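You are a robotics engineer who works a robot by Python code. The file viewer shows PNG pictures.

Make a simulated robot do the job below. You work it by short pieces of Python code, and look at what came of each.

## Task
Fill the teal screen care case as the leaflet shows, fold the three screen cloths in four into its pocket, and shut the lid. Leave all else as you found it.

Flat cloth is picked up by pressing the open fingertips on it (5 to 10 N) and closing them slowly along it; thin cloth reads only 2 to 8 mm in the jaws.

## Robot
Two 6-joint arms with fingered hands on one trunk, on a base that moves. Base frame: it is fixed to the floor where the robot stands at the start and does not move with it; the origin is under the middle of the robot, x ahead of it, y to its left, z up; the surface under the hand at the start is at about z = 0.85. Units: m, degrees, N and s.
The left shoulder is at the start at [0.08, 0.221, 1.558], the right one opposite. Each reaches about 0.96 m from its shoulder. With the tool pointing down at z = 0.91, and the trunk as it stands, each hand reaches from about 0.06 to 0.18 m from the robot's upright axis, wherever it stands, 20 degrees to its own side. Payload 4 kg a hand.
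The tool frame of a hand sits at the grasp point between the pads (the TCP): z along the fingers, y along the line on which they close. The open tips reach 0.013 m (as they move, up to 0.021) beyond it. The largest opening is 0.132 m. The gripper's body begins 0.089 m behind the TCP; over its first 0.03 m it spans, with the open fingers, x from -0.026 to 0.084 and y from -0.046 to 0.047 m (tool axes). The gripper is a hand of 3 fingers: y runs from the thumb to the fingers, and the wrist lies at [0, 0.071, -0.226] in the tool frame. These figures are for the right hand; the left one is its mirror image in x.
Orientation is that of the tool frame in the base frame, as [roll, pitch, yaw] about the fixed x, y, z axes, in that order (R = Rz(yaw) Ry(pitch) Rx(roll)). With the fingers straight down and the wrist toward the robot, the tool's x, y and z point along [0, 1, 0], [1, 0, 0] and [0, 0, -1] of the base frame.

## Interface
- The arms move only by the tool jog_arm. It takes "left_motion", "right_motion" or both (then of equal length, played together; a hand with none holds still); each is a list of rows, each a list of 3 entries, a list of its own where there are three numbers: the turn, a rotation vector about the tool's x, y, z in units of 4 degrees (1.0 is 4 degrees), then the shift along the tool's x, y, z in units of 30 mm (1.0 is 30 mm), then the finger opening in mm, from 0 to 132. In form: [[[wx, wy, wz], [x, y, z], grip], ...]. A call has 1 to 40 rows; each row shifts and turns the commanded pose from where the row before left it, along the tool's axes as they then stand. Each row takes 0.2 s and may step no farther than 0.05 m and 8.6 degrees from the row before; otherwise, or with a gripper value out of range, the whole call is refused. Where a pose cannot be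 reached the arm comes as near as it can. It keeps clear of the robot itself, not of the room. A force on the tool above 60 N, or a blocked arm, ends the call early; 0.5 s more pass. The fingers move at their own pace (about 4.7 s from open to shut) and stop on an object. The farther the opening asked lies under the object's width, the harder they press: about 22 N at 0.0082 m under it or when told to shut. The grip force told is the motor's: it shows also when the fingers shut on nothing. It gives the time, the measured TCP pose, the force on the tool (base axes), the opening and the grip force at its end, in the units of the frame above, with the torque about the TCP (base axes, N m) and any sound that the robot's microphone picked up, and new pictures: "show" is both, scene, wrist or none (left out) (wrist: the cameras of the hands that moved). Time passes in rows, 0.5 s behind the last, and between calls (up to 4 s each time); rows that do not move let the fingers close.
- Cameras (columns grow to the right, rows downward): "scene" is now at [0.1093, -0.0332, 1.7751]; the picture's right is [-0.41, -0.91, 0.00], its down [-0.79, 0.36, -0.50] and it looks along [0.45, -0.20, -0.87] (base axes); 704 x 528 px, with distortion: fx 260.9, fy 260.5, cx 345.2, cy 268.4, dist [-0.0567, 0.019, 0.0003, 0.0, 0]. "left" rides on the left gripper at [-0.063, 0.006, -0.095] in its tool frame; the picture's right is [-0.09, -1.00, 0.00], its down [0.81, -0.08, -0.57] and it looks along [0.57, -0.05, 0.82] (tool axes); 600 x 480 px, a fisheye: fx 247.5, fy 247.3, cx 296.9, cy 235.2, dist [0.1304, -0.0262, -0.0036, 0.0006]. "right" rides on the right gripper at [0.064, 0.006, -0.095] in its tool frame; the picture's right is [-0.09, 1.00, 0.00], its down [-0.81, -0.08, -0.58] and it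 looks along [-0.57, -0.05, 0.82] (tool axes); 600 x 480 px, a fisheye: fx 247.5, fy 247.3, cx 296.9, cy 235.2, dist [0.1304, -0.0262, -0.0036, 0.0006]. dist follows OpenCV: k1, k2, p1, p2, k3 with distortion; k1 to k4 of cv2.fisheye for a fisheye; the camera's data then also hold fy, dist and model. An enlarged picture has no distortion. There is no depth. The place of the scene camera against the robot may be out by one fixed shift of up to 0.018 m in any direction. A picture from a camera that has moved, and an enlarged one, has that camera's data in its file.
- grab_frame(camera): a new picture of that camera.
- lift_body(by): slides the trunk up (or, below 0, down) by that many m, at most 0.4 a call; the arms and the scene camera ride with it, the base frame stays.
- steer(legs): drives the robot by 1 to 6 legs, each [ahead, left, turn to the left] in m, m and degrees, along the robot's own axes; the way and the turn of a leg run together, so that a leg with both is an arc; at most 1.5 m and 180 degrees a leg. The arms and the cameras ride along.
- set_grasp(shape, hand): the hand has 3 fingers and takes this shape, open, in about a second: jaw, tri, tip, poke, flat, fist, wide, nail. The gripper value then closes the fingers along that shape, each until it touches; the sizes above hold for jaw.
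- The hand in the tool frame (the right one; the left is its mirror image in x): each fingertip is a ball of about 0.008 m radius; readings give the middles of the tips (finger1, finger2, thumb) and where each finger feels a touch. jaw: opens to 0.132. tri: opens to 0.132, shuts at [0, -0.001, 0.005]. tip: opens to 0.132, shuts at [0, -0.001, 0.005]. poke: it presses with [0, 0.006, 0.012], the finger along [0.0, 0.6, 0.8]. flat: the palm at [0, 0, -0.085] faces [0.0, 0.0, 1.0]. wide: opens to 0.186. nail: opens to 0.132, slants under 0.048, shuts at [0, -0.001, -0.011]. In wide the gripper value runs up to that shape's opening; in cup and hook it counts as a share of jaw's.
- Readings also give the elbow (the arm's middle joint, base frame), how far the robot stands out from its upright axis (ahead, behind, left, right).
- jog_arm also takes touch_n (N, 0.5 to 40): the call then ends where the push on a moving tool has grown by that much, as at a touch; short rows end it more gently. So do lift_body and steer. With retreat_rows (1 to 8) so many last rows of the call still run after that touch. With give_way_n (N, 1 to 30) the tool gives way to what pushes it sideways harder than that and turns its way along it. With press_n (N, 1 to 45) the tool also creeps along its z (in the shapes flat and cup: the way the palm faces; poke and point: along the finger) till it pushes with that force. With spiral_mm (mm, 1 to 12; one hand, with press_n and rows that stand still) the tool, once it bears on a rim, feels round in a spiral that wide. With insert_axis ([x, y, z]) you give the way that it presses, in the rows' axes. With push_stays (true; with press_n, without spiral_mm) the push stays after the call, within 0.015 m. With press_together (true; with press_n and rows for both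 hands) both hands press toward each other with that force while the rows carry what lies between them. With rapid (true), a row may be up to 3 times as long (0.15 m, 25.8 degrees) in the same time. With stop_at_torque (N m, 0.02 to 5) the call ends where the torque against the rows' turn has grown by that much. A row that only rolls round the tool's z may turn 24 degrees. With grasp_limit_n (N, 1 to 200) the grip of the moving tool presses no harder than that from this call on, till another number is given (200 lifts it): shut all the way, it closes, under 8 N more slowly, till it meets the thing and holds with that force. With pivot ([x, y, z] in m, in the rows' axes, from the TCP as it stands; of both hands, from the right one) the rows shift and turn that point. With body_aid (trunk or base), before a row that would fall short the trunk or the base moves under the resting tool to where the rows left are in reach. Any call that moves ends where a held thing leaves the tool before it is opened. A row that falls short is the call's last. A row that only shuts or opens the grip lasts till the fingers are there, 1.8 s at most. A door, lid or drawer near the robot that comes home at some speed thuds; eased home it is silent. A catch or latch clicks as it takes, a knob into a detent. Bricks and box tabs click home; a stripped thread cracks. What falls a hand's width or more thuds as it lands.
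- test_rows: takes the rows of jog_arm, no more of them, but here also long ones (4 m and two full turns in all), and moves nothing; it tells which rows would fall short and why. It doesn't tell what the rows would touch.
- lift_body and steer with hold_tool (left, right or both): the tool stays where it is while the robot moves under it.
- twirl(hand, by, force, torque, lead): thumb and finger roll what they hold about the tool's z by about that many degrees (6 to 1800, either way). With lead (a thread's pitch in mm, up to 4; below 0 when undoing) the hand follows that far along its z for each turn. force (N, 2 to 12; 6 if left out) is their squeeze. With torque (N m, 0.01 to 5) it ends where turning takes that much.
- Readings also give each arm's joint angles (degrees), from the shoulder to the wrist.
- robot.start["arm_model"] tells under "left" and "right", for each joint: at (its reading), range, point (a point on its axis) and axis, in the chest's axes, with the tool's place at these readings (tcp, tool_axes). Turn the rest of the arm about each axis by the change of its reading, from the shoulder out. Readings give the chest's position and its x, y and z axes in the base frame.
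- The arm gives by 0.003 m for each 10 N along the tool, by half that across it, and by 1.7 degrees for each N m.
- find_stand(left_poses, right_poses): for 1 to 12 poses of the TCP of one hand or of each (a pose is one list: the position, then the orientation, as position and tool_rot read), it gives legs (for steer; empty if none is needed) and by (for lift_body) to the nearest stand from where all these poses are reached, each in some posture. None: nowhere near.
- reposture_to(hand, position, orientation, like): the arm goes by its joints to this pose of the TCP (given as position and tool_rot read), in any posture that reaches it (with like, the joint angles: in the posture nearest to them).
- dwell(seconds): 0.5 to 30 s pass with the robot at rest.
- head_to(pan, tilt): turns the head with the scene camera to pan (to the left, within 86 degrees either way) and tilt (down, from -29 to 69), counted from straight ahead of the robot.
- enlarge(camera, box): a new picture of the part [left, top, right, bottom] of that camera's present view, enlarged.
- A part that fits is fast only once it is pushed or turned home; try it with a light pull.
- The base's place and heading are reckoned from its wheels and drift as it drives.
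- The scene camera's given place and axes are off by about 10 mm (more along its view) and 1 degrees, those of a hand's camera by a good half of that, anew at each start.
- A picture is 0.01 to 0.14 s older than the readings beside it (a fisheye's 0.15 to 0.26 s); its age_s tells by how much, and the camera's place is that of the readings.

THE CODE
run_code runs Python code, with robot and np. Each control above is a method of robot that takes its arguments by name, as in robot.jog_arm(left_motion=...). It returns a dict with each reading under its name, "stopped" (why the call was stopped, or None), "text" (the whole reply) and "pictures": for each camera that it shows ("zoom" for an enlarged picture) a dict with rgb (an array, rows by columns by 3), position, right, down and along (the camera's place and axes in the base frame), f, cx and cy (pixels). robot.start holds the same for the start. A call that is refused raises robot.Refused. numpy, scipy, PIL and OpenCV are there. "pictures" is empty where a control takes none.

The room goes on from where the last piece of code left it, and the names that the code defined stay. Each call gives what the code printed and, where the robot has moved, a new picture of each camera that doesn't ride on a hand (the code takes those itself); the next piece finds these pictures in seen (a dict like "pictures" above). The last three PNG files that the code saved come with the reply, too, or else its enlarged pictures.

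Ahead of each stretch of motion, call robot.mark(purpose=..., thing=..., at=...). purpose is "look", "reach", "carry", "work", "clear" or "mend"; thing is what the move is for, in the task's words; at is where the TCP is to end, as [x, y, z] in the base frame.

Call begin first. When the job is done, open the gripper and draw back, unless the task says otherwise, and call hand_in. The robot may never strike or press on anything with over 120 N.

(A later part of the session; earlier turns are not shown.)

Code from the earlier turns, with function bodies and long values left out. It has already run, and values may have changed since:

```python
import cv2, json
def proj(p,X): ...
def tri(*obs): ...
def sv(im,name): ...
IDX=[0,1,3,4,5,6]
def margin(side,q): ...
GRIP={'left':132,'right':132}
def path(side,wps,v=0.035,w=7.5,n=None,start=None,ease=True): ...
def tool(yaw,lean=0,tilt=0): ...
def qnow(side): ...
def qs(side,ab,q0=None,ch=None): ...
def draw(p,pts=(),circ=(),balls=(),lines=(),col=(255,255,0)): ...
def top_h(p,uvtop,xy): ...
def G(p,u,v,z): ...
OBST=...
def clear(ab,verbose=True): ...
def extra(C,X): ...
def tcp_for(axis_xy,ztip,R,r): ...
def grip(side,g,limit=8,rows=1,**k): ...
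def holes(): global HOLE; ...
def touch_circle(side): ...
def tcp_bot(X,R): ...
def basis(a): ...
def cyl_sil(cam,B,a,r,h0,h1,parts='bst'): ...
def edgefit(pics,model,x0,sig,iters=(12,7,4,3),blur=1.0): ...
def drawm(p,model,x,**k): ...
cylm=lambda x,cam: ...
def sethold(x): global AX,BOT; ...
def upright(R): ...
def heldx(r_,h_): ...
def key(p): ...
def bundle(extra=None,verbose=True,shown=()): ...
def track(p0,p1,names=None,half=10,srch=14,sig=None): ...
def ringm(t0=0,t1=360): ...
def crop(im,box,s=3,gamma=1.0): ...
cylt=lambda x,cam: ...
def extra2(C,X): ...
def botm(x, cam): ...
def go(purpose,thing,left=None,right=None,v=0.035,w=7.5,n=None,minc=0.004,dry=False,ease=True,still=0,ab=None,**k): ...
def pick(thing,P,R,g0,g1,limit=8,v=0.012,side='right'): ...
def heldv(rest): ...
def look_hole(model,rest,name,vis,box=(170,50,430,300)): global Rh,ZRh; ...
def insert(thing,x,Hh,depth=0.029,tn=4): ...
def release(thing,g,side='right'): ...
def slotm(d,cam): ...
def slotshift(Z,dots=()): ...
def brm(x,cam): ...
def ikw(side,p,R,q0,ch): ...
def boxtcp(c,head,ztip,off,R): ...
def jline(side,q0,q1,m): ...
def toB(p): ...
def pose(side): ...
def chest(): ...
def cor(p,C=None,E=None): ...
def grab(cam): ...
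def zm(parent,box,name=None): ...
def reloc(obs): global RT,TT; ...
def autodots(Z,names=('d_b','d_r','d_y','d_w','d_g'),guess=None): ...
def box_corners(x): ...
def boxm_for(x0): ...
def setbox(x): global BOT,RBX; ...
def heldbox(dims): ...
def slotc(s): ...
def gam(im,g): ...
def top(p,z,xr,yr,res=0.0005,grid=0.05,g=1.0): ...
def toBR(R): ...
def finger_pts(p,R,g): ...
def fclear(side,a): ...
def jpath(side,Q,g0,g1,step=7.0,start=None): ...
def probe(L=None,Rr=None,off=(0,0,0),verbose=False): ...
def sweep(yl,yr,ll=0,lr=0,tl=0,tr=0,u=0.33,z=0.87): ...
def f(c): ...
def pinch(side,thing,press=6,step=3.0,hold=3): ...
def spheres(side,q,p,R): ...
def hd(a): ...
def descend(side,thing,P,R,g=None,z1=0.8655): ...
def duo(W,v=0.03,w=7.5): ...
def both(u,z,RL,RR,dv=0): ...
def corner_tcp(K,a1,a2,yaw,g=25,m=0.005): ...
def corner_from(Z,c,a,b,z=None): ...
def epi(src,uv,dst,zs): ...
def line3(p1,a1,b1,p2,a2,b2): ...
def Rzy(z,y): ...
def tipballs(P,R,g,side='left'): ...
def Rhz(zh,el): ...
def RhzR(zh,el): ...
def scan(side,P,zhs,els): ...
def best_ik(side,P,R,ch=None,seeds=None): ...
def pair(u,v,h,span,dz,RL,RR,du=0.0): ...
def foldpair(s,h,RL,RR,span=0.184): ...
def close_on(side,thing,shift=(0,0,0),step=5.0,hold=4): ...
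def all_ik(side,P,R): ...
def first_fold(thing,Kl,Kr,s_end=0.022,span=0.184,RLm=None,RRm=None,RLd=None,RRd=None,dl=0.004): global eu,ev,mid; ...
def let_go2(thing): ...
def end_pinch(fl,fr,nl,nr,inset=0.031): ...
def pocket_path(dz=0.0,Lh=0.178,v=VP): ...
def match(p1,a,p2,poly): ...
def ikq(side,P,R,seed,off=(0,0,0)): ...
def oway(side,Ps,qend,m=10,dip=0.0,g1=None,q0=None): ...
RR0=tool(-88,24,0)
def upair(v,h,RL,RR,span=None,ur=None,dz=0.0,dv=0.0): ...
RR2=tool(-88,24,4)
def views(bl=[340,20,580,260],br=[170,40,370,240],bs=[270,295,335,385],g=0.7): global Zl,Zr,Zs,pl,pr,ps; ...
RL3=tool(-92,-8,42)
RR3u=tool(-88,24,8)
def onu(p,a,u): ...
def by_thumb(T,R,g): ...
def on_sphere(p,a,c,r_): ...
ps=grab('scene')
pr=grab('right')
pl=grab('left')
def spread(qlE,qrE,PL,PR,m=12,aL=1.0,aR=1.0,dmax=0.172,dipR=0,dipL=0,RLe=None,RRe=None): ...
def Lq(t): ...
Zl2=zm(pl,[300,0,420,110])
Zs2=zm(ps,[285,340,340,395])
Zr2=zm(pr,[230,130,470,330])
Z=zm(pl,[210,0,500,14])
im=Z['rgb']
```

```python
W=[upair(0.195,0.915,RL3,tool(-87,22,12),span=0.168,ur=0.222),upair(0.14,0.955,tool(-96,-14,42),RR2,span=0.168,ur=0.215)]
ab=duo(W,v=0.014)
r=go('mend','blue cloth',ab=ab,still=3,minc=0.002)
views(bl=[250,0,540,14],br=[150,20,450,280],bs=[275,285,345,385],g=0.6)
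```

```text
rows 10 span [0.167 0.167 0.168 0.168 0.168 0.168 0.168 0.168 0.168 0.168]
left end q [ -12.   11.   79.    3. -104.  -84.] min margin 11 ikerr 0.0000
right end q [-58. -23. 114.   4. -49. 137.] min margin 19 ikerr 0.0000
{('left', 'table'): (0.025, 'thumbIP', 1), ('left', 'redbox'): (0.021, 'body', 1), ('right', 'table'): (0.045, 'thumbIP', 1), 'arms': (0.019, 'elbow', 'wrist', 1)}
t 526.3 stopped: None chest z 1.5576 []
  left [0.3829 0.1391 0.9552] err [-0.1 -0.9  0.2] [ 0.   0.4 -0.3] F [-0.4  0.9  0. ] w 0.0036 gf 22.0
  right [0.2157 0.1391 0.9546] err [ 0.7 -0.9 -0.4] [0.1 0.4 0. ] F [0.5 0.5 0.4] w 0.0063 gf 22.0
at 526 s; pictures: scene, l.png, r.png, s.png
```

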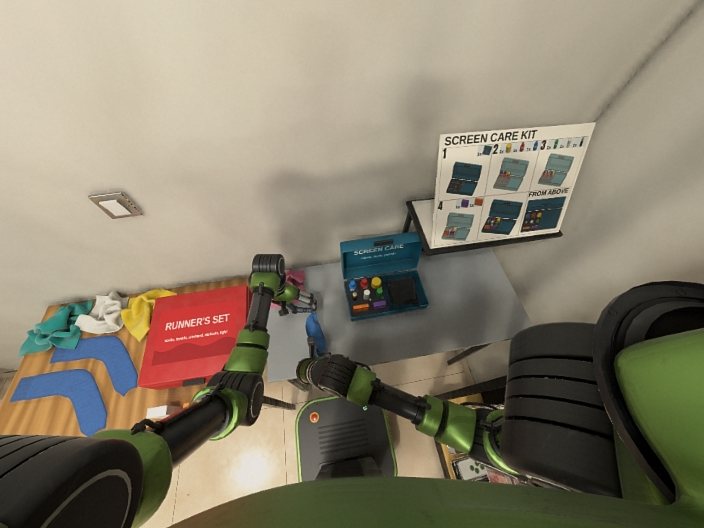

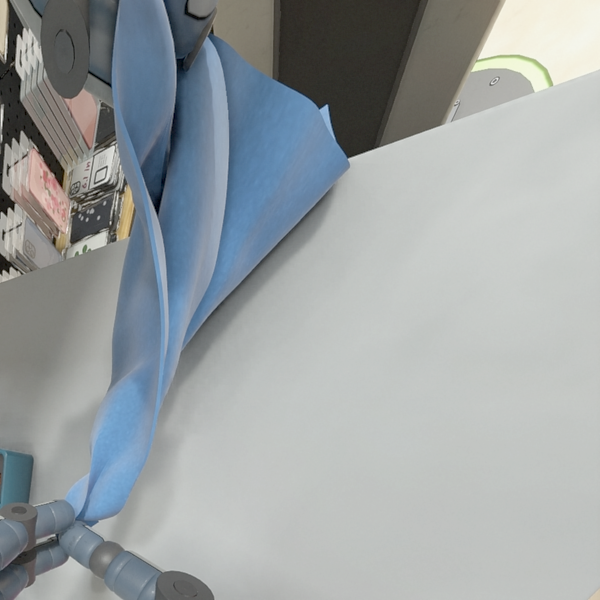

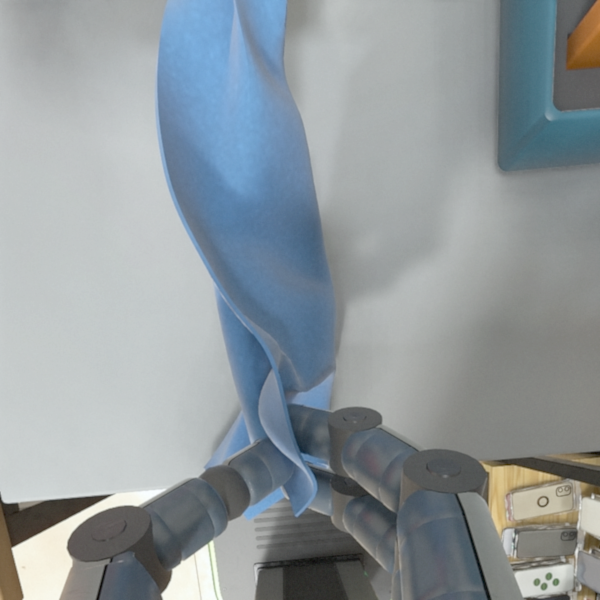

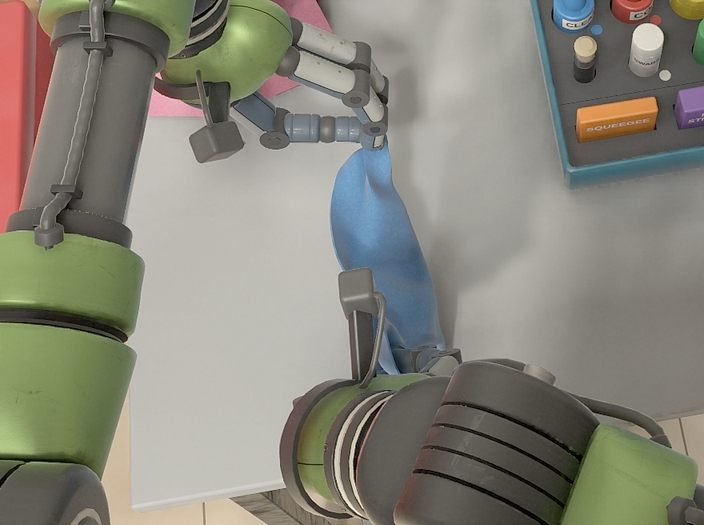

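```python
keys=[(0.20,1.055,RR0),(0.06,0.95,RR3u),(0.145,0.877,tool(-86,25,17))]
SRs=[]
for v_,h,RR in keys:
    P=np.array([0.17,v_,h]); q,e=ikq('right',P,RR,[-70,-19,120,-3,-60,150]); SRs.append(spheres('right',q,P,RR))
def evalL(P,R,SR,seed):
    q,e=ikq('left',P,R,seed); S=spheres('left',q,P,R)
    c=min(np.linalg.norm(c-c2)-r-r2 for n,c,r in S for n2,c2,r2 in SR)
    o=min(np.linalg.norm(np.maximum(np.maximum(np.array(lo)-c_,c_-np.array(hi)),0))-r for n,c_,r in S for lo,hi in OBST.values())
    return q,e,c,o
for k,(v_,h,RR) in enumerate(keys):
    P=np.array([0.346,v_,h]); print('key',k)
    for yaw in (0,25,50,75,100):
        best=[]
        for lean in (-50,-35,-20,-5,10):
            for tilt in (-30,-15,0,15,30,45,60):
                R=tool(yaw,lean,tilt); q,e,c,o=evalL(P,R,SRs[k],[-10,10,90,10,-100,yaw])
                if e<1e-3 and c>0.015 and o>0.01 and margin('left',q)>2: best.append((lean,tilt,round(c,2)))
        print(' ',yaw,[(a,b,float(c)) for a,b,c in best])
```

```text
key 0
  0 [(-50, 45, 0.04), (-50, 60, 0.02), (-35, 45, 0.03), (-35, 60, 0.02)]
  25 [(-50, 15, 0.06), (-50, 30, 0.03), (-35, 15, 0.04), (-35, 30, 0.02)]
  50 [(-50, 0, 0.05), (-50, 15, 0.02), (-35, 0, 0.05), (-35, 15, 0.02), (-20, 15, 0.03)]
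  75 [(-50, -30, 0.06), (-50, -15, 0.04), (-35, -30, 0.05), (-35, -15, 0.05), (-35, 0, 0.02), (-20, -30, 0.05), (-20, -15, 0.04), (-20, 0, 0.04), (-20, 15, 0.02), (-5, -30, 0.05), (-5, -15, 0.03)]
  100 [(-50, -30, 0.03), (-35, -30, 0.04), (-35, -15, 0.02), (-20, -30, 0.06), (-20, -15, 0.04), (-20, 0, 0.02), (-5, -30, 0.05), (-5, -15, 0.04), (-5, 0, 0.02), (10, -30, 0.05), (10, -15, 0.03), (10, 0, 0.02)]
key 1
  0 [(-50, 15, 0.09), (-50, 30, 0.06), (-50, 45, 0.04), (-50, 60, 0.02), (-35, 15, 0.07), (-35, 30, 0.05), (-35, 45, 0.02), (-20, 15, 0.06), (-20, 30, 0.03), (-5, 15, 0.06), (-5, 30, 0.02), (10, 30, 0.03)]
  25 [(-50, -15, 0.1), (-50, 0, 0.08), (-50, 15, 0.05), (-50, 30, 0.02), (-35, -15, 0.1), (-35, 0, 0.07), (-35, 15, 0.04), (-20, 0, 0.07), (-20, 15, 0.04), (-5, 0, 0.08), (-5, 15, 0.06), (-5, 30, 0.03), (10, 15, 0.07), (10, 30, 0.04), (10, 45, 0.02)]
  50 [(-50, -30, 0.1), (-50, -15, 0.07), (-50, 0, 0.04), (-35, -30, 0.1), (-35, -15, 0.07), (-35, 0, 0.04), (-20, -30, 0.11), (-20, -15, 0.08), (-20, 0, 0.06), (-20, 15, 0.03), (-20, 30, 0.02), (-5, -30, 0.12), (-5, -15, 0.1), (-5, 0, 0.08), (-5, 15, 0.06), (-5, 30, 0.04), (-5, 45, 0.02), (10, -30, 0.13), (10, -15, 0.11), (10, 0, 0.09), (10, 15, 0.07), (10, 30, 0.05), (10, 45, 0.02)]
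  75 [(-50, -30, 0.06), (-50, -15, 0.03), (-35, -30, 0.07), (-35, -15, 0.04), (-35, 0, 0.02), (-20, -30, 0.09), (-20, -15, 0.06), (-20, 0, 0.04), (-20, 15, 0.04), (-20, 30, 0.02), (-5, -30, 0.1), (-5, -15, 0.08), (-5, 0, 0.07), (-5, 15, 0.06), (-5, 30, 0.05), (-5, 45, 0.02), (10, -30, 0.12), (10, -15, 0.11), (10, 0, 0.1), (10, 15, 0.08), (10, 30, 0.06), (10, 45, 0.04), (10, 60, 0.03)]
  100 [(-50, -30, 0.02), (-35, -30, 0.03), (-20, -30, 0.05), (-20, -15, 0.03), (-20, 0, 0.04), (-20, 15, 0.03), (-20, 30, 0.03), (-5, -30, 0.07), (-5, -15, 0.06), (-5, 0, 0.07), (-5, 15, 0.07), (-5, 30, 0.05), (10, -30, 0.09), (10, -15, 0.09), (10, 0, 0.1), (10, 15, 0.08), (10, 30, 0.07)]
key 2
  0 [(-50, 0, 0.1), (-50, 15, 0.08), (-50, 30, 0.06), (-50, 45, 0.04), (-35, 0, 0.09), (-35, 15, 0.07), (-35, 30, 0.04), (-20, 15, 0.06), (-20, 30, 0.03), (-5, 15, 0.05), (-5, 30, 0.03), (10, 15, 0.03), (10, 30, 0.02)]
  25 [(-50, -15, 0.1), (-50, 0, 0.07), (-50, 15, 0.04), (-50, 30, 0.02), (-35, -30, 0.11), (-35, -15, 0.09), (-35, 0, 0.07), (-35, 15, 0.03), (-20, 0, 0.07), (-20, 15, 0.04), (-20, 30, 0.02), (-5, 0, 0.07), (-5, 15, 0.05), (-5, 30, 0.04), (10, 0, 0.07), (10, 15, 0.04), (10, 30, 0.02)]
  50 [(-50, -15, 0.06), (-50, 0, 0.03), (-35, -30, 0.09), (-35, -15, 0.07), (-35, 0, 0.04), (-20, -30, 0.1), (-20, -15, 0.08), (-20, 0, 0.06), (-20, 15, 0.04), (-20, 30, 0.03), (-5, -30, 0.11), (-5, -15, 0.08), (-5, 0, 0.07), (-5, 15, 0.05), (-5, 30, 0.03), (10, -30, 0.14), (10, -15, 0.09), (10, 0, 0.07), (10, 15, 0.05), (10, 30, 0.02)]
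  75 [(-50, -15, 0.02), (-35, -30, 0.06), (-35, -15, 0.03), (-20, -30, 0.08), (-20, -15, 0.06), (-20, 0, 0.04), (-20, 15, 0.04), (-20, 30, 0.02), (-5, -30, 0.09), (-5, -15, 0.08), (-5, 0, 0.06), (-5, 15, 0.04), (-5, 30, 0.02), (10, -30, 0.1), (10, -15, 0.08), (10, 0, 0.07), (10, 15, 0.06), (10, 30, 0.04)]
  100 [(-35, -30, 0.02), (-20, -30, 0.04), (-20, -15, 0.04), (-20, 0, 0.04), (-20, 15, 0.03), (-5, -30, 0.06), (-5, -15, 0.06), (-5, 0, 0.06), (-5, 15, 0.04), (-5, 30, 0.02), (10, -30, 0.09), (10, -15, 0.08), (10, 0, 0.07), (10, 15, 0.06), (10, 30, 0.05)]
at 526 s; pictures: none, as the robot has not moved
```

```python
W=[(([0.37,0.15,0.955],tool(-92,-5,44)),([0.22,0.135,1.025],tool(-86,20,4))),(([0.335,0.165,0.965],tool(-85,10,46)),([0.24,0.13,1.10],tool(-80,10,10)))]
ab=duo(W,v=0.02)
r=go('mend','blue cloth',ab=ab,still=4)
views(bl=[250,0,540,14],br=[150,20,450,280],bs=[275,285,345,385],g=0.6)
```

```text
rows 9 span [0.167 0.165 0.165 0.166 0.167 0.167 0.167 0.168 0.169]
left end q [-10. -14. 107.   3. -83. -76.] min margin 11 ikerr 0.0000
right end q [-46.  -8. 130.  19. -96. 129.] min margin 17 ikerr 0.0000
{'arms': (0.044, 'fore1', 'thumbB', 9)}
t 529.0 stopped: None chest z 1.5576 []
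  left [0.3348 0.1652 0.9652] err [-0.2  0.2  0.2] [ 0.1 -0.1  0.1] F [-1.2  0.9  3.1] w 0.004 gf 22.2
  right [0.2399 0.1301 1.0995] err [-0.1  0.1 -0.5] [ 0.1 -0.1 -0.1] F [ 1.3 -0.  -2.5] w 0.0053 gf 21.9
at 529 s; pictures: scene, l.png, r.png, s.png
```

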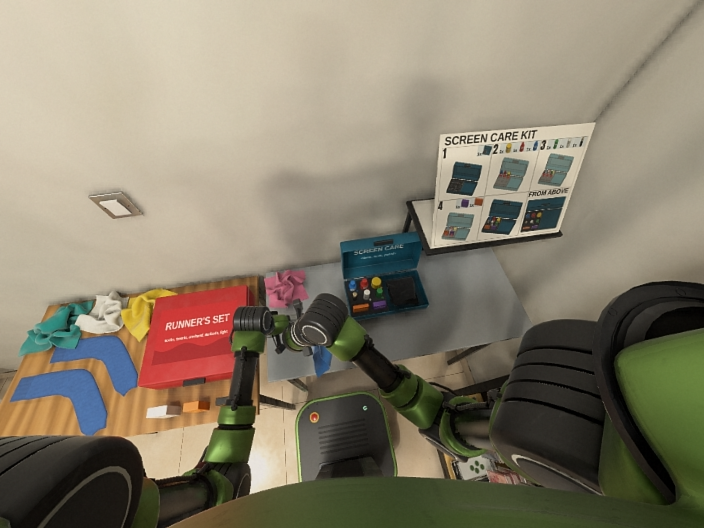

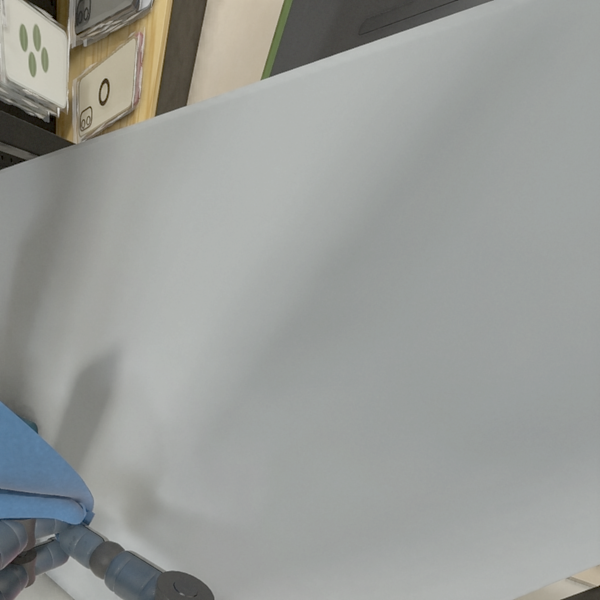

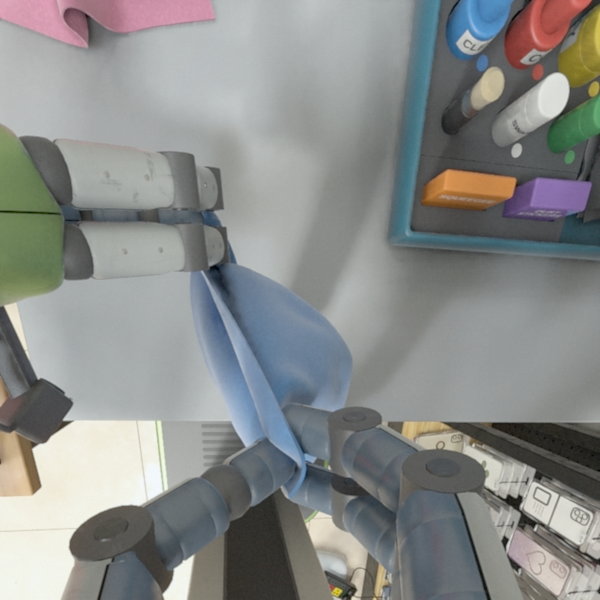

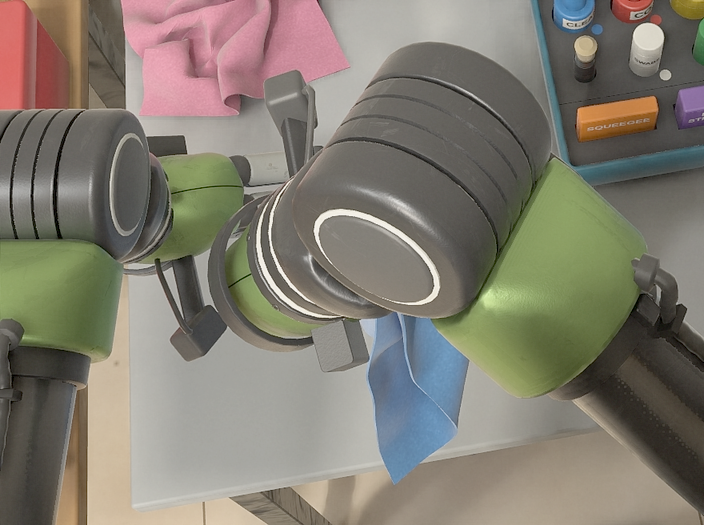

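```python
print(proj(cor(pl),pose('right')[0]))
sv(gam(pl['rgb'],0.7),'l0.png')
Z=zm(pl,[0,0,300,240]); sv(gam(Z['rgb'],0.6),'l1.png')
Zr2=zm(pr,[230,130,360,260]); sv(gam(Zr2['rgb'],0.7),'r.png')
```

```text
[[-115.3284  155.7683]]
at 530 s; pictures: l0.png, l1.png, r.png
```

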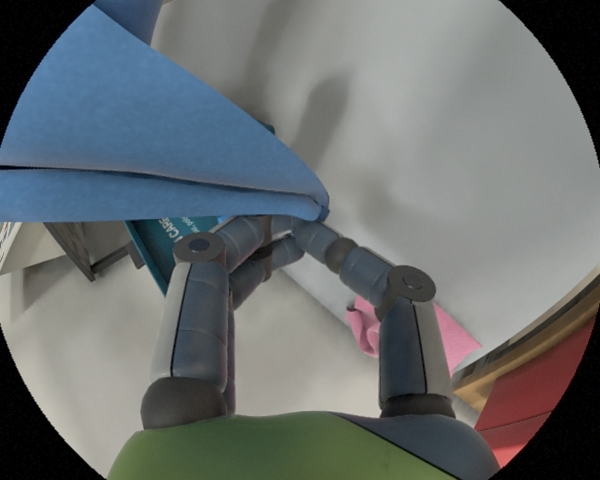

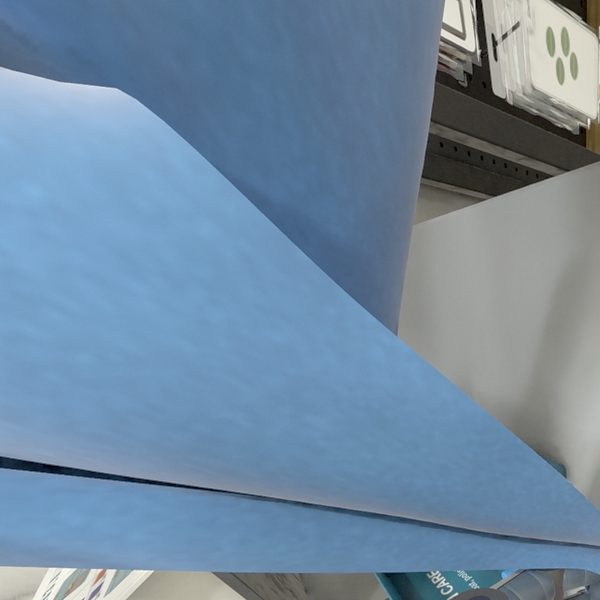

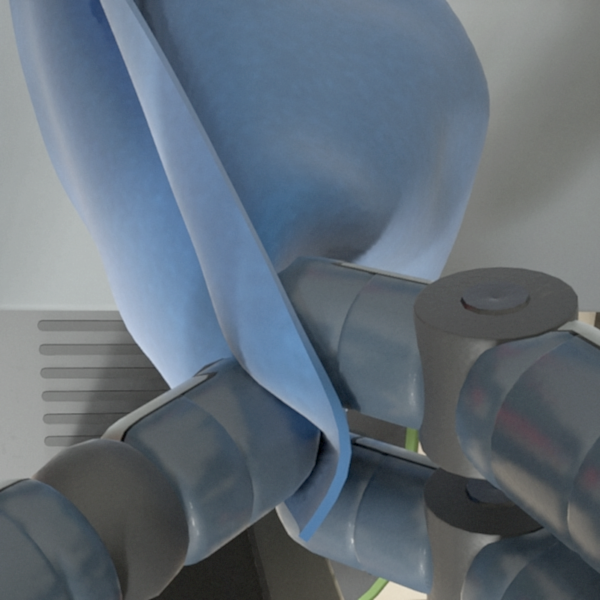

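```python
p,R=pose('left')
r=go('mend','blue cloth',left=[(p+[-0.003,0,0.005],R,None)],v=0.006)
release('blue cloth',22,'left')
p,R=pose('left')
r=go('clear','blue cloth',left=[(p+[0.01,0.03,0.005],R,22),(p+[0.03,0.075,0.02],tool(-85,0,46),22)],v=0.015,still=4)
views(bl=[60,0,460,260],br=[150,20,450,280],bs=[275,300,345,390],g=0.6)
```

```text
left end q [-10. -14. 109.   3. -83. -76.] min margin 32 ikerr 0.0000
{}
t 530.7 stopped: None chest z 1.5576 []
  left [0.3318 0.1652 0.9697] err [-0.1  0.  -0.5] [-0. -0. -0.] F [-0.9  1.2  1. ] w 0.004 gf 21.7
released 0.0221 None
left end q [  5.  -4. 103.   6. -99. -89.] min margin 16 ikerr 0.0000
{}
t 534.3 stopped: None chest z 1.5576 []
  left [0.3618 0.2398 0.99  ] err [ 0.1 -0.3  0.5] [-0.3  0.1  0.1] F [-1.6  0.7  0.3] w 0.0224 gf 0.1
at 535 s; pictures: scene, l.png, r.png, s.png
```

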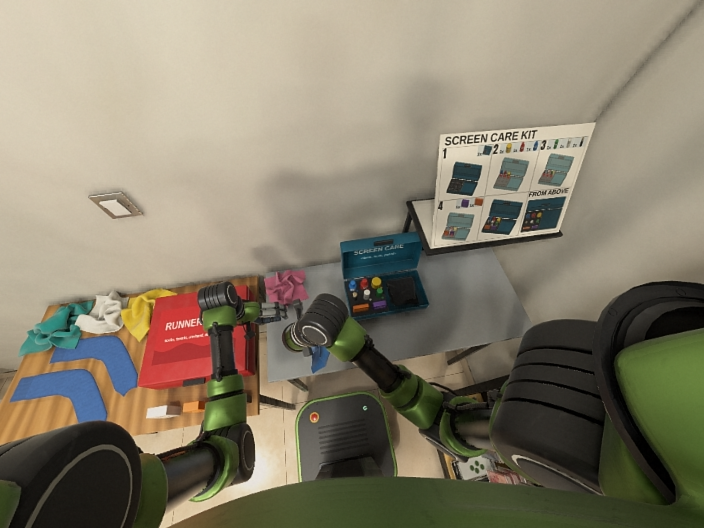

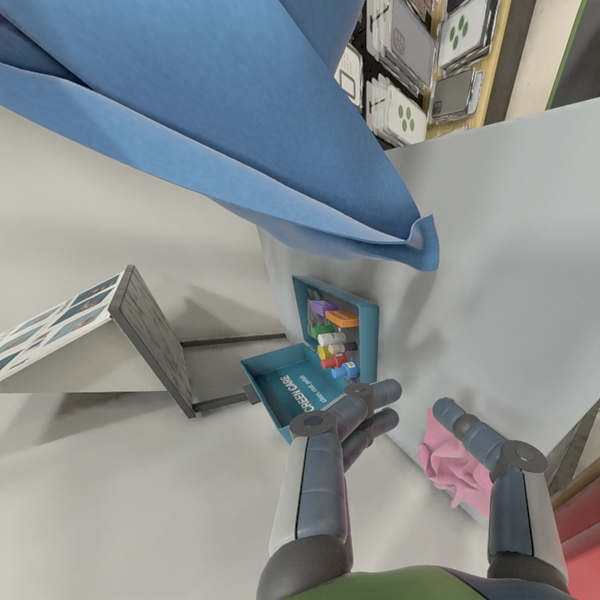

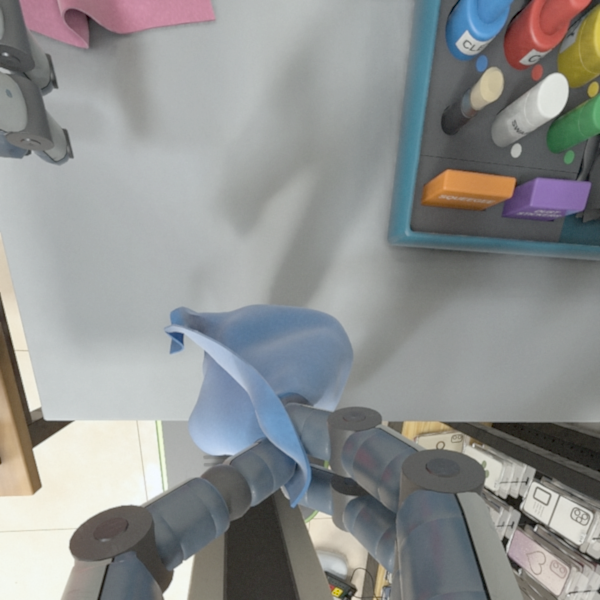

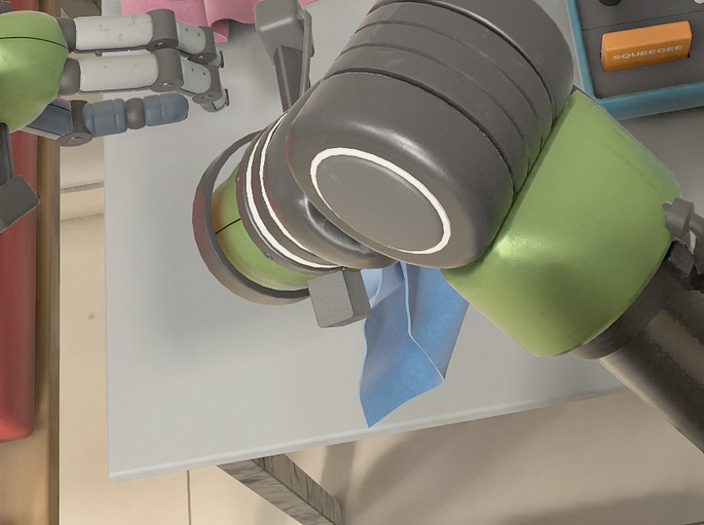

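```python
print(proj(cor(pl),pose('right')[0]))
Z=zm(pl,[0,0,280,14]); sv(gam(Z['rgb'],0.6),'l0.png'); print(proj(cor(Z),pose('right')[0]))
Z=zm(pl,[0,0,14,260]); sv(gam(Z['rgb'],0.6),'l1.png'); print(proj(cor(Z),pose('right')[0]))
Zr2=zm(pr,[200,130,360,290]); sv(gam(Zr2['rgb'],0.7),'r.png')
```

```text
[[ 15.399  -19.3824]]
[[-342.7394 -250.9381]]
[[-306.9605 -224.7461]]
at 535 s; pictures: l0.png, l1.png, r.png
```

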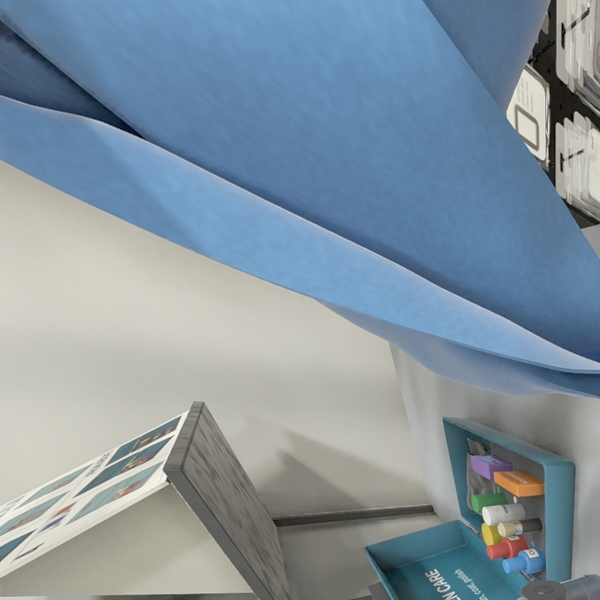

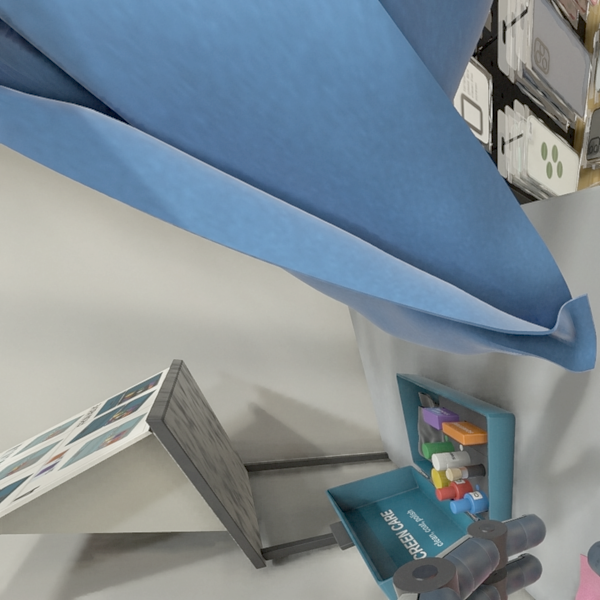

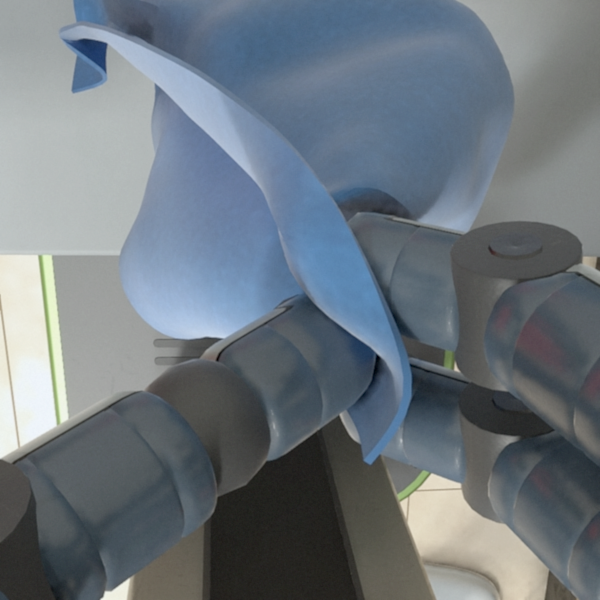

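```python
for P,R in [([0.33,0.235,1.06],tool(-100,0,75)),([0.31,0.24,1.05],tool(-90,0,85)),([0.33,0.23,1.04],tool(-100,-10,80))]:
    q,e=ikq('left',P,R,[5,-4,103,6,-99,-89]); S=spheres('left',q,np.array(P),R); SR=spheres('right',qnow('right'),*pose('right'))
    cam=np.array(P)+R@[-0.063,0.006,-0.095]; ax=R@[0.57,-0.05,0.82]; d=pose('right')[0]-[0,0,0.02]-cam
    print(q[IDX].round(),round(e,3),min(round(float(np.linalg.norm(c-c2)-r-r2),3) for n,c,r in S for n2,c2,r2 in SR),cam.round(3),np.degrees(np.arccos(ax@d/np.linalg.norm(d))).round(),(R.T@d).round(3))
```

```text
[  16.   -0.   97.   33. -111. -108.] 0.0 0.104 [0.284 0.335 1.09 ] 40.0 [-0.008  0.044  0.205]
[  23.   -6.   96.   42. -106. -107.] 0.0 0.098 [0.247 0.334 1.064] 39.0 [-0.007  0.033  0.202]
[  16.    3.   87.   35. -114. -105.] 0.0 0.115 [0.289 0.331 1.073] 41.0 [-0.014  0.04   0.203]
at 535 s; pictures: none, as the robot has not moved
```

```python
r=go('look','blue cloth',left=[([0.33,0.24,1.035],tool(-92,0,72),22)],v=0.02,still=2)
pl=grab('left'); c=proj(cor(pl),pose('right')[0]-[0,0,0.04])[0]; print(c)
Zl=zm(pl,[int(max(0,c[0]-100)),int(max(0,c[1]-90)),int(c[0]+100),int(c[1]+90)]); sv(gam(Zl['rgb'],0.7),'l.png'); sv(gam(pl['rgb'],0.7),'l0.png')
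```

```text
left end q [  18.   -4.   99.   31. -104. -104.] min margin 11 ikerr 0.0000
{}
t 536.8 stopped: None chest z 1.5576 []
  left [0.3297 0.2405 1.0345] err [-0.3  0.5 -0.5] [ 0.3 -0.2 -0. ] F [-0.8  0.2 -0.1] w 0.0224 gf 0.1
[230.5263  52.5958]
at 537 s; pictures: scene, l.png, l0.png
```

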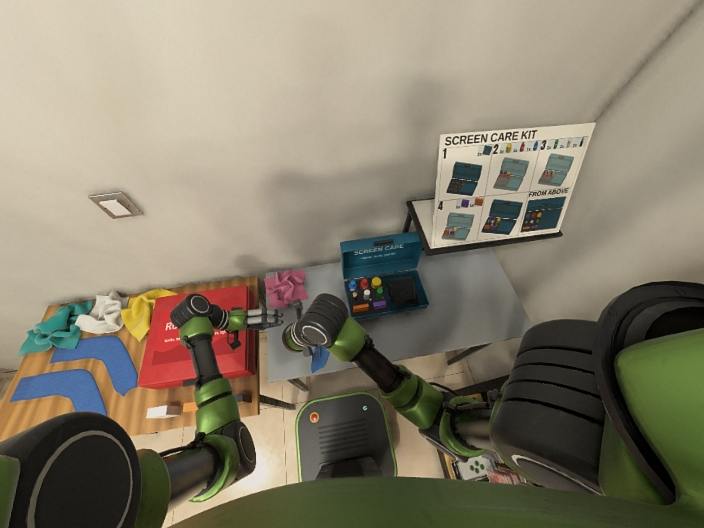

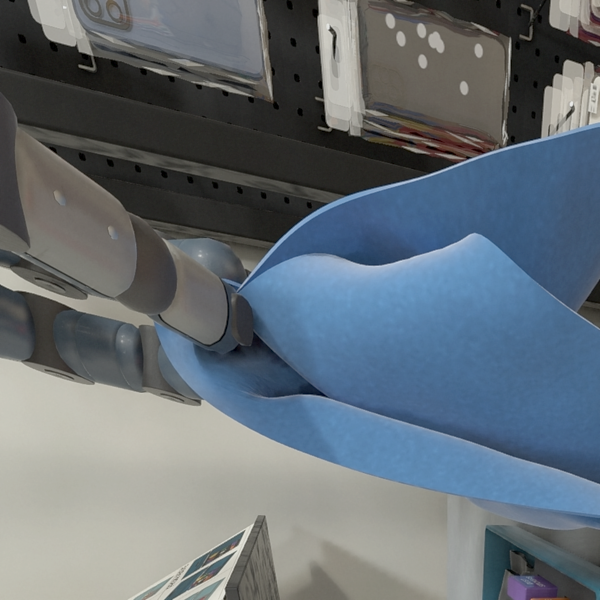

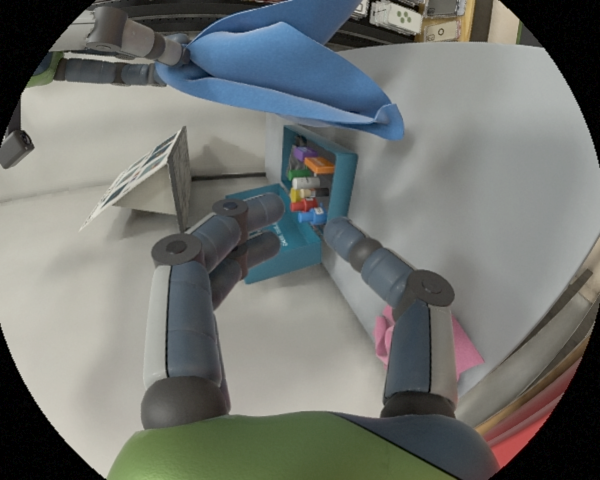

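```python
pr=grab('right'); ps=grab('scene')
Zl=zm(pl,[345,85,425,165]); sv(gam(Zl['rgb'],0.7),'l.png')
Zr=zm(pr,[200,125,270,195]); sv(gam(Zr['rgb'],0.7),'r.png')
Zs=zm(ps,[300,335,340,385]); sv(Zs['rgb'],'s.png')
```

```text
at 537 s; pictures: l.png, r.png, s.png
```

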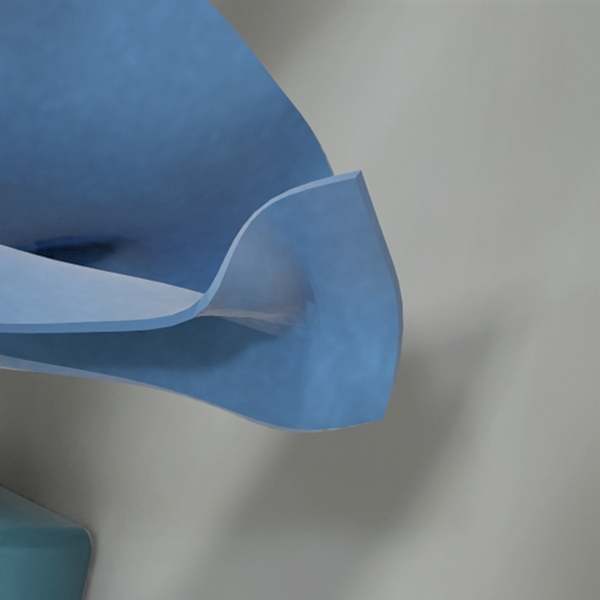

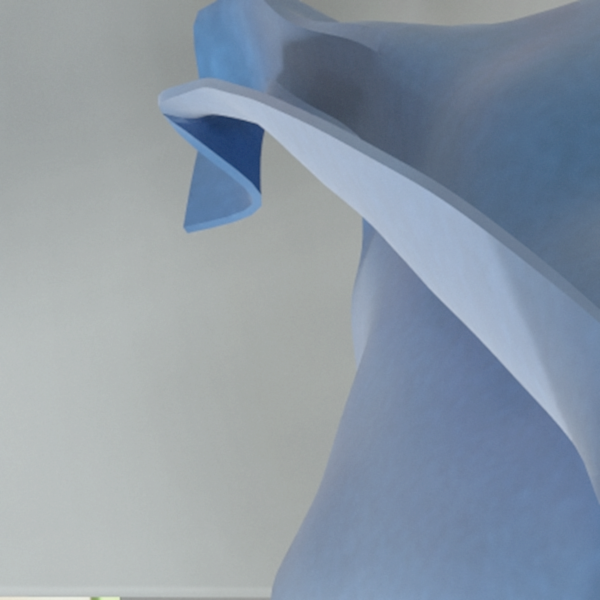

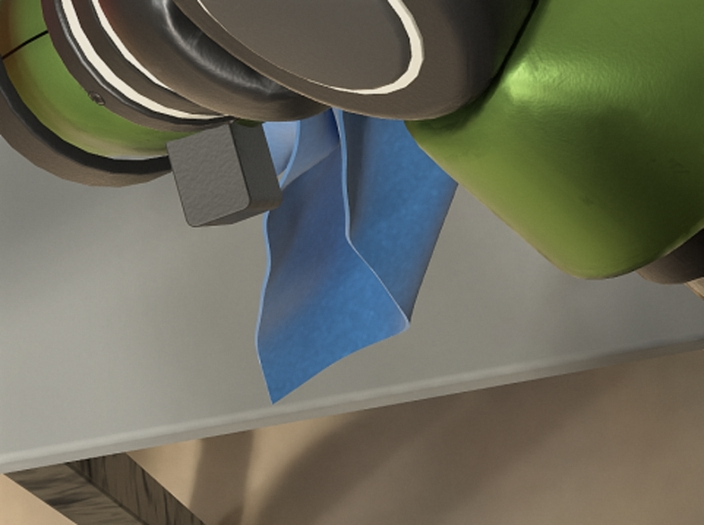

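```python
print('D',tri((cor(Zl),359,172),(cor(Zr),185,232)),tri((cor(Zl),386,420),(cor(Zr),218,0)),tri((cor(Zl),200,310),(cor(Zr),160,100)))
Zl2=zm(pl,[240,0,440,14]); sv(gam(Zl2['rgb'],0.7),'l.png')
L=epi(Zs,(273,404),None,np.linspace(0.86,1.0,8)); print(np.round(L,3)); sv(gam(draw(Zl2,pts=L),0.7),'l.png')
```

```text
D (array([0.2638, 0.1837, 0.9482]), [0.0007, 0.0007]) (array([0.2912, 0.1795, 0.9294]), [0.0001, 0.0001]) (array([0.2793, 0.1832, 0.9643]), [0.0001, 0.0001])
[[0.189 0.165 0.86 ]
 [0.185 0.163 0.88 ]
 [0.182 0.161 0.9  ]
 [0.179 0.16  0.92 ]
 [0.176 0.158 0.94 ]
 [0.172 0.156 0.96 ]
 [0.169 0.154 0.98 ]
 [0.166 0.152 1.   ]]
at 537 s; pictures: l.png
```

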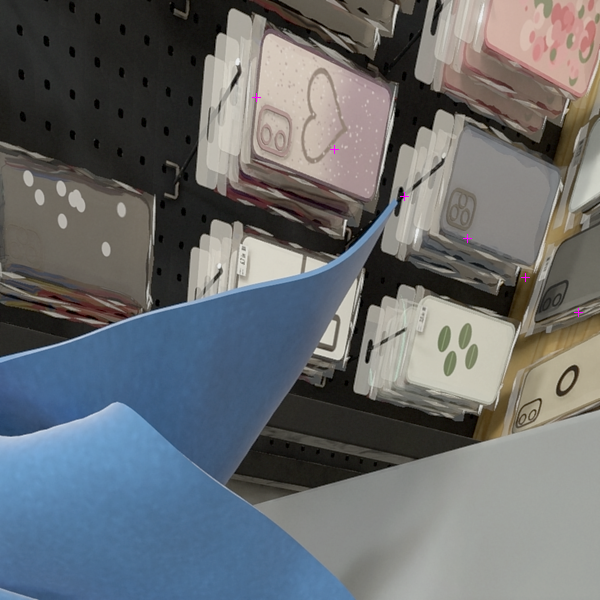

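```python
KB,e=tri((cor(Zl2),400,193),(cor(Zs),273,404)); print(KB,e)
for a in [(375,224),(350,252),(325,268),(250,287),(150,312),(50,345)]: print('e1',match(Zl2,a,Zs,[(273,404),(257,345),(262,300),(268,255),(266,215),(285,180),(300,120)]))
for a in [(378,232),(355,272),(330,315),(300,370),(260,430)]: print('e2',match(Zl2,a,Zs,[(273,404),(300,385),(335,362),(375,345),(409,325)]))
for R in [tool(-80,10,10),tool(-80,20,10),tool(-60,10,25)]:
    q,e=ikq('right',[0.41,0.075,1.125],R,[-46,-8,130,19,-96,129]); print(q[IDX].round(),round(e,3))
```

```text
[0.1723 0.1557 0.9612] [0.0, 0.0]
e1 (array([0.1785, 0.1564, 0.9669]), [0.0, 0.0])
e1 (array([0.1844, 0.1572, 0.9728]), [0.0001, 0.0001])
e1 (array([0.1879, 0.1567, 0.9787]), [0.0001, 0.0001])
e1 (array([0.1934, 0.1531, 0.9966]), [0.0001, 0.0001])
e1 (array([0.2004, 0.1481, 1.0205]), [0.0, 0.0])
e1 (array([0.2092, 0.1436, 1.0447]), [0.0, 0.0])
e2 (array([0.1759, 0.1483, 0.9607]), [0.0, 0.0])
e2 (array([0.1798, 0.1395, 0.9601]), [0.0, 0.0])
e2 (array([0.1839, 0.1265, 0.9582]), [0.0001, 0.0001])
e2 (array([0.1904, 0.1133, 0.9576]), [0.0021, 0.0021])
e2 (array([0.1972, 0.1107, 0.9653]), [0.0106, 0.0106])
[ -22.   10.  114.   28. -106.  112.] 0.0
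[-24.   4. 120.  25. -97. 107.] 0.0
[ -29.   10.  114.   17. -113.   96.] 0.0
at 537 s; pictures: none, as the robot has not moved
```

```python
pR,RRn=pose('right'); PRn=np.array([0.41,0.075,1.125]); Rn=tool(-80,14,10)
KBn=KB+(PRn-pR)
nB=np.array([-0.619,-0.333,0.689]); bisB=np.array([0.74,-0.53,0.41])
Rg=Rzy([0.86,-0.34,0.38],nB); Pp=KBn+0.017*bisB-0.055*Rg[:,2]
print(KBn,Pp,all_ik('left',Pp,Rg))
ql,e=ikq('left',Pp,Rg,[-61,-13,68,112,-39,-129]); print(ql[IDX].round(),e)
WL=oway('left',[pose('left')[0],[0.305,0.215,1.02],[0.295,0.16,0.99],Pp],ql,m=8,g1=22); WL[-1]=(Pp,Rg,22)
WR=[([0.36,0.09,1.12],Rn,None),(PRn,Rn,None)]
aL=path('left',WL,v=0.025); aR=path('right',WR,v=0.02); N=max(len(aL)+3,len(aR))
ab={'left':[(*pose('left'),GRIP['left'])]*3+aL+[aL[-1]]*(N-3-len(aL)),'right':aR+[aR[-1]]*(N-len(aR))}
print(len(aL),len(aR)); print(np.round(np.array(qs('left',ab['left'])[0])[::3][:,IDX]).astype(int))
go('mend','blue cloth',ab=ab,dry=True)
```

```text
[0.3426 0.1003 0.9861] [0.3078 0.11   0.9721] [[-65, -15, 66, 83, 63, -84], [-65, -15, 66, -97, -63, 96]]
[ -12.  -29.   89.  140.  -11. -172.] 0.1346998496223152
18 11
[[  18   -4   99   31 -104 -105]
 [  19   -5   99   33 -102 -108]
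 [  22   -9   91   50  -91 -127]
 [  23  -11   79   71  -80 -147]
 [  15  -14   67  101  -65 -167]
 [  -5  -23   76  129  -35 -172]
 [ -12  -27   86  138  -15 -172]]
left end q [ -12.  -29.   89.  140.  -11. -172.] min margin 0 ikerr 0.1347
right end q [ -23.    7.  117.   27. -102.  110.] min margin 13 ikerr 0.0000
{('left', 'table'): (0.026, 'cam', 20), ('left', 'redbox'): (-0.008, 'w2', 12)}
left hand would fall short: row 15, 16, 17, 18, 19, 20 (row 15: joint 6 at its end (1 is at the shoulder); short by 0.012 m and 7.0 degrees; another posture of the arm reaches the last pose; with body_aid the robot looks for a place from which the rows are in reach)
left fingertips at the last pose, as now bent (base frame): [[0.309, 0.023, 0.983], [0.317, 0.043, 0.995], [0.334, 0.044, 0.959]]
right fingertips at the last pose, as now bent (base frame): [[0.424, -0.021, 1.126], [0.4, -0.02, 1.121], [0.412, -0.01, 1.125]]
NOT RUN -0.008 21
at 537 s; pictures: scene
```

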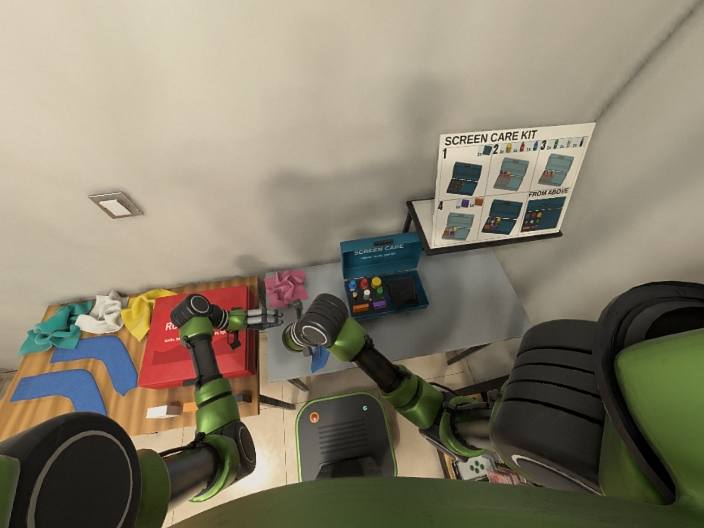

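```python
ql,e=ikq('left',Pp,Rg,[-65,-15,66,-97,-63,96]); print(ql[IDX].round(),e)
WL=oway('left',[pose('left')[0],[0.32,0.21,1.025],[0.305,0.16,1.0],Pp],ql,m=8,g1=22); WL[-1]=(Pp,Rg,22)
aL=path('left',WL,v=0.025); aR=path('right',WR,v=0.02); N=max(len(aL)+4,len(aR))
ab={'left':[(*pose('left'),GRIP['left'])]*4+aL+[aL[-1]]*(N-4-len(aL)),'right':aR+[aR[-1]]*(N-len(aR))}
print(len(aL),len(aR)); print(np.round(np.array(qs('left',ab['left'])[0])[::3][:,IDX]).astype(int))
r=go('mend','blue cloth',ab=ab,still=3,minc=0.01)
if r: views(bl=[190,110,410,310],br=[150,100,450,360],bs=[290,280,360,360],g=0.7)
```

```text
[-65. -15.  66. -97. -63.  96.] 7.539139576616054e-15
27 11
[[  18   -4   99   31 -104 -105]
 [  18   -4   99   31 -104 -105]
 [  11   -7  108   20 -109  -85]
 [  -1  -10  115    7 -114  -61]
 [ -18  -12  119   -8 -115  -36]
 [ -37  -13  116  -23 -115  -11]
 [ -54  -12  108  -36 -115   12]
 [ -66  -13   97  -48 -107   34]
 [ -72  -15   86  -61  -93   55]
 [ -71  -16   75  -78  -76   77]
 [ -65  -15   66  -97  -63   96]]
left end q [-65. -15.  66. -97. -63.  96.] min margin 0 ikerr 0.0184
right end q [ -23.    7.  117.   27. -102.  110.] min margin 13 ikerr 0.0000
{('left', 'table'): (0.026, 'cam', 31), 'arms': (0.026, 'wrist', 'fore0', 20)}
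t 543.7 stopped: None chest z 1.5576 []
  left [0.3054 0.1098 0.977 ] err [-2.5 -0.2  4.9] [-4.  -0.9 -2.6] F [-1.2  1.5 -0.2] w 0.0224 gf 0.0
  right [0.4097 0.0758 1.1253] err [-0.3  0.8  0.3] [-0.1 -0.   0. ] F [ 0.2 -0.5 -0.2] w 0.0053 gf 21.8
at 544 s; pictures: scene, l.png, r.png, s.png
```

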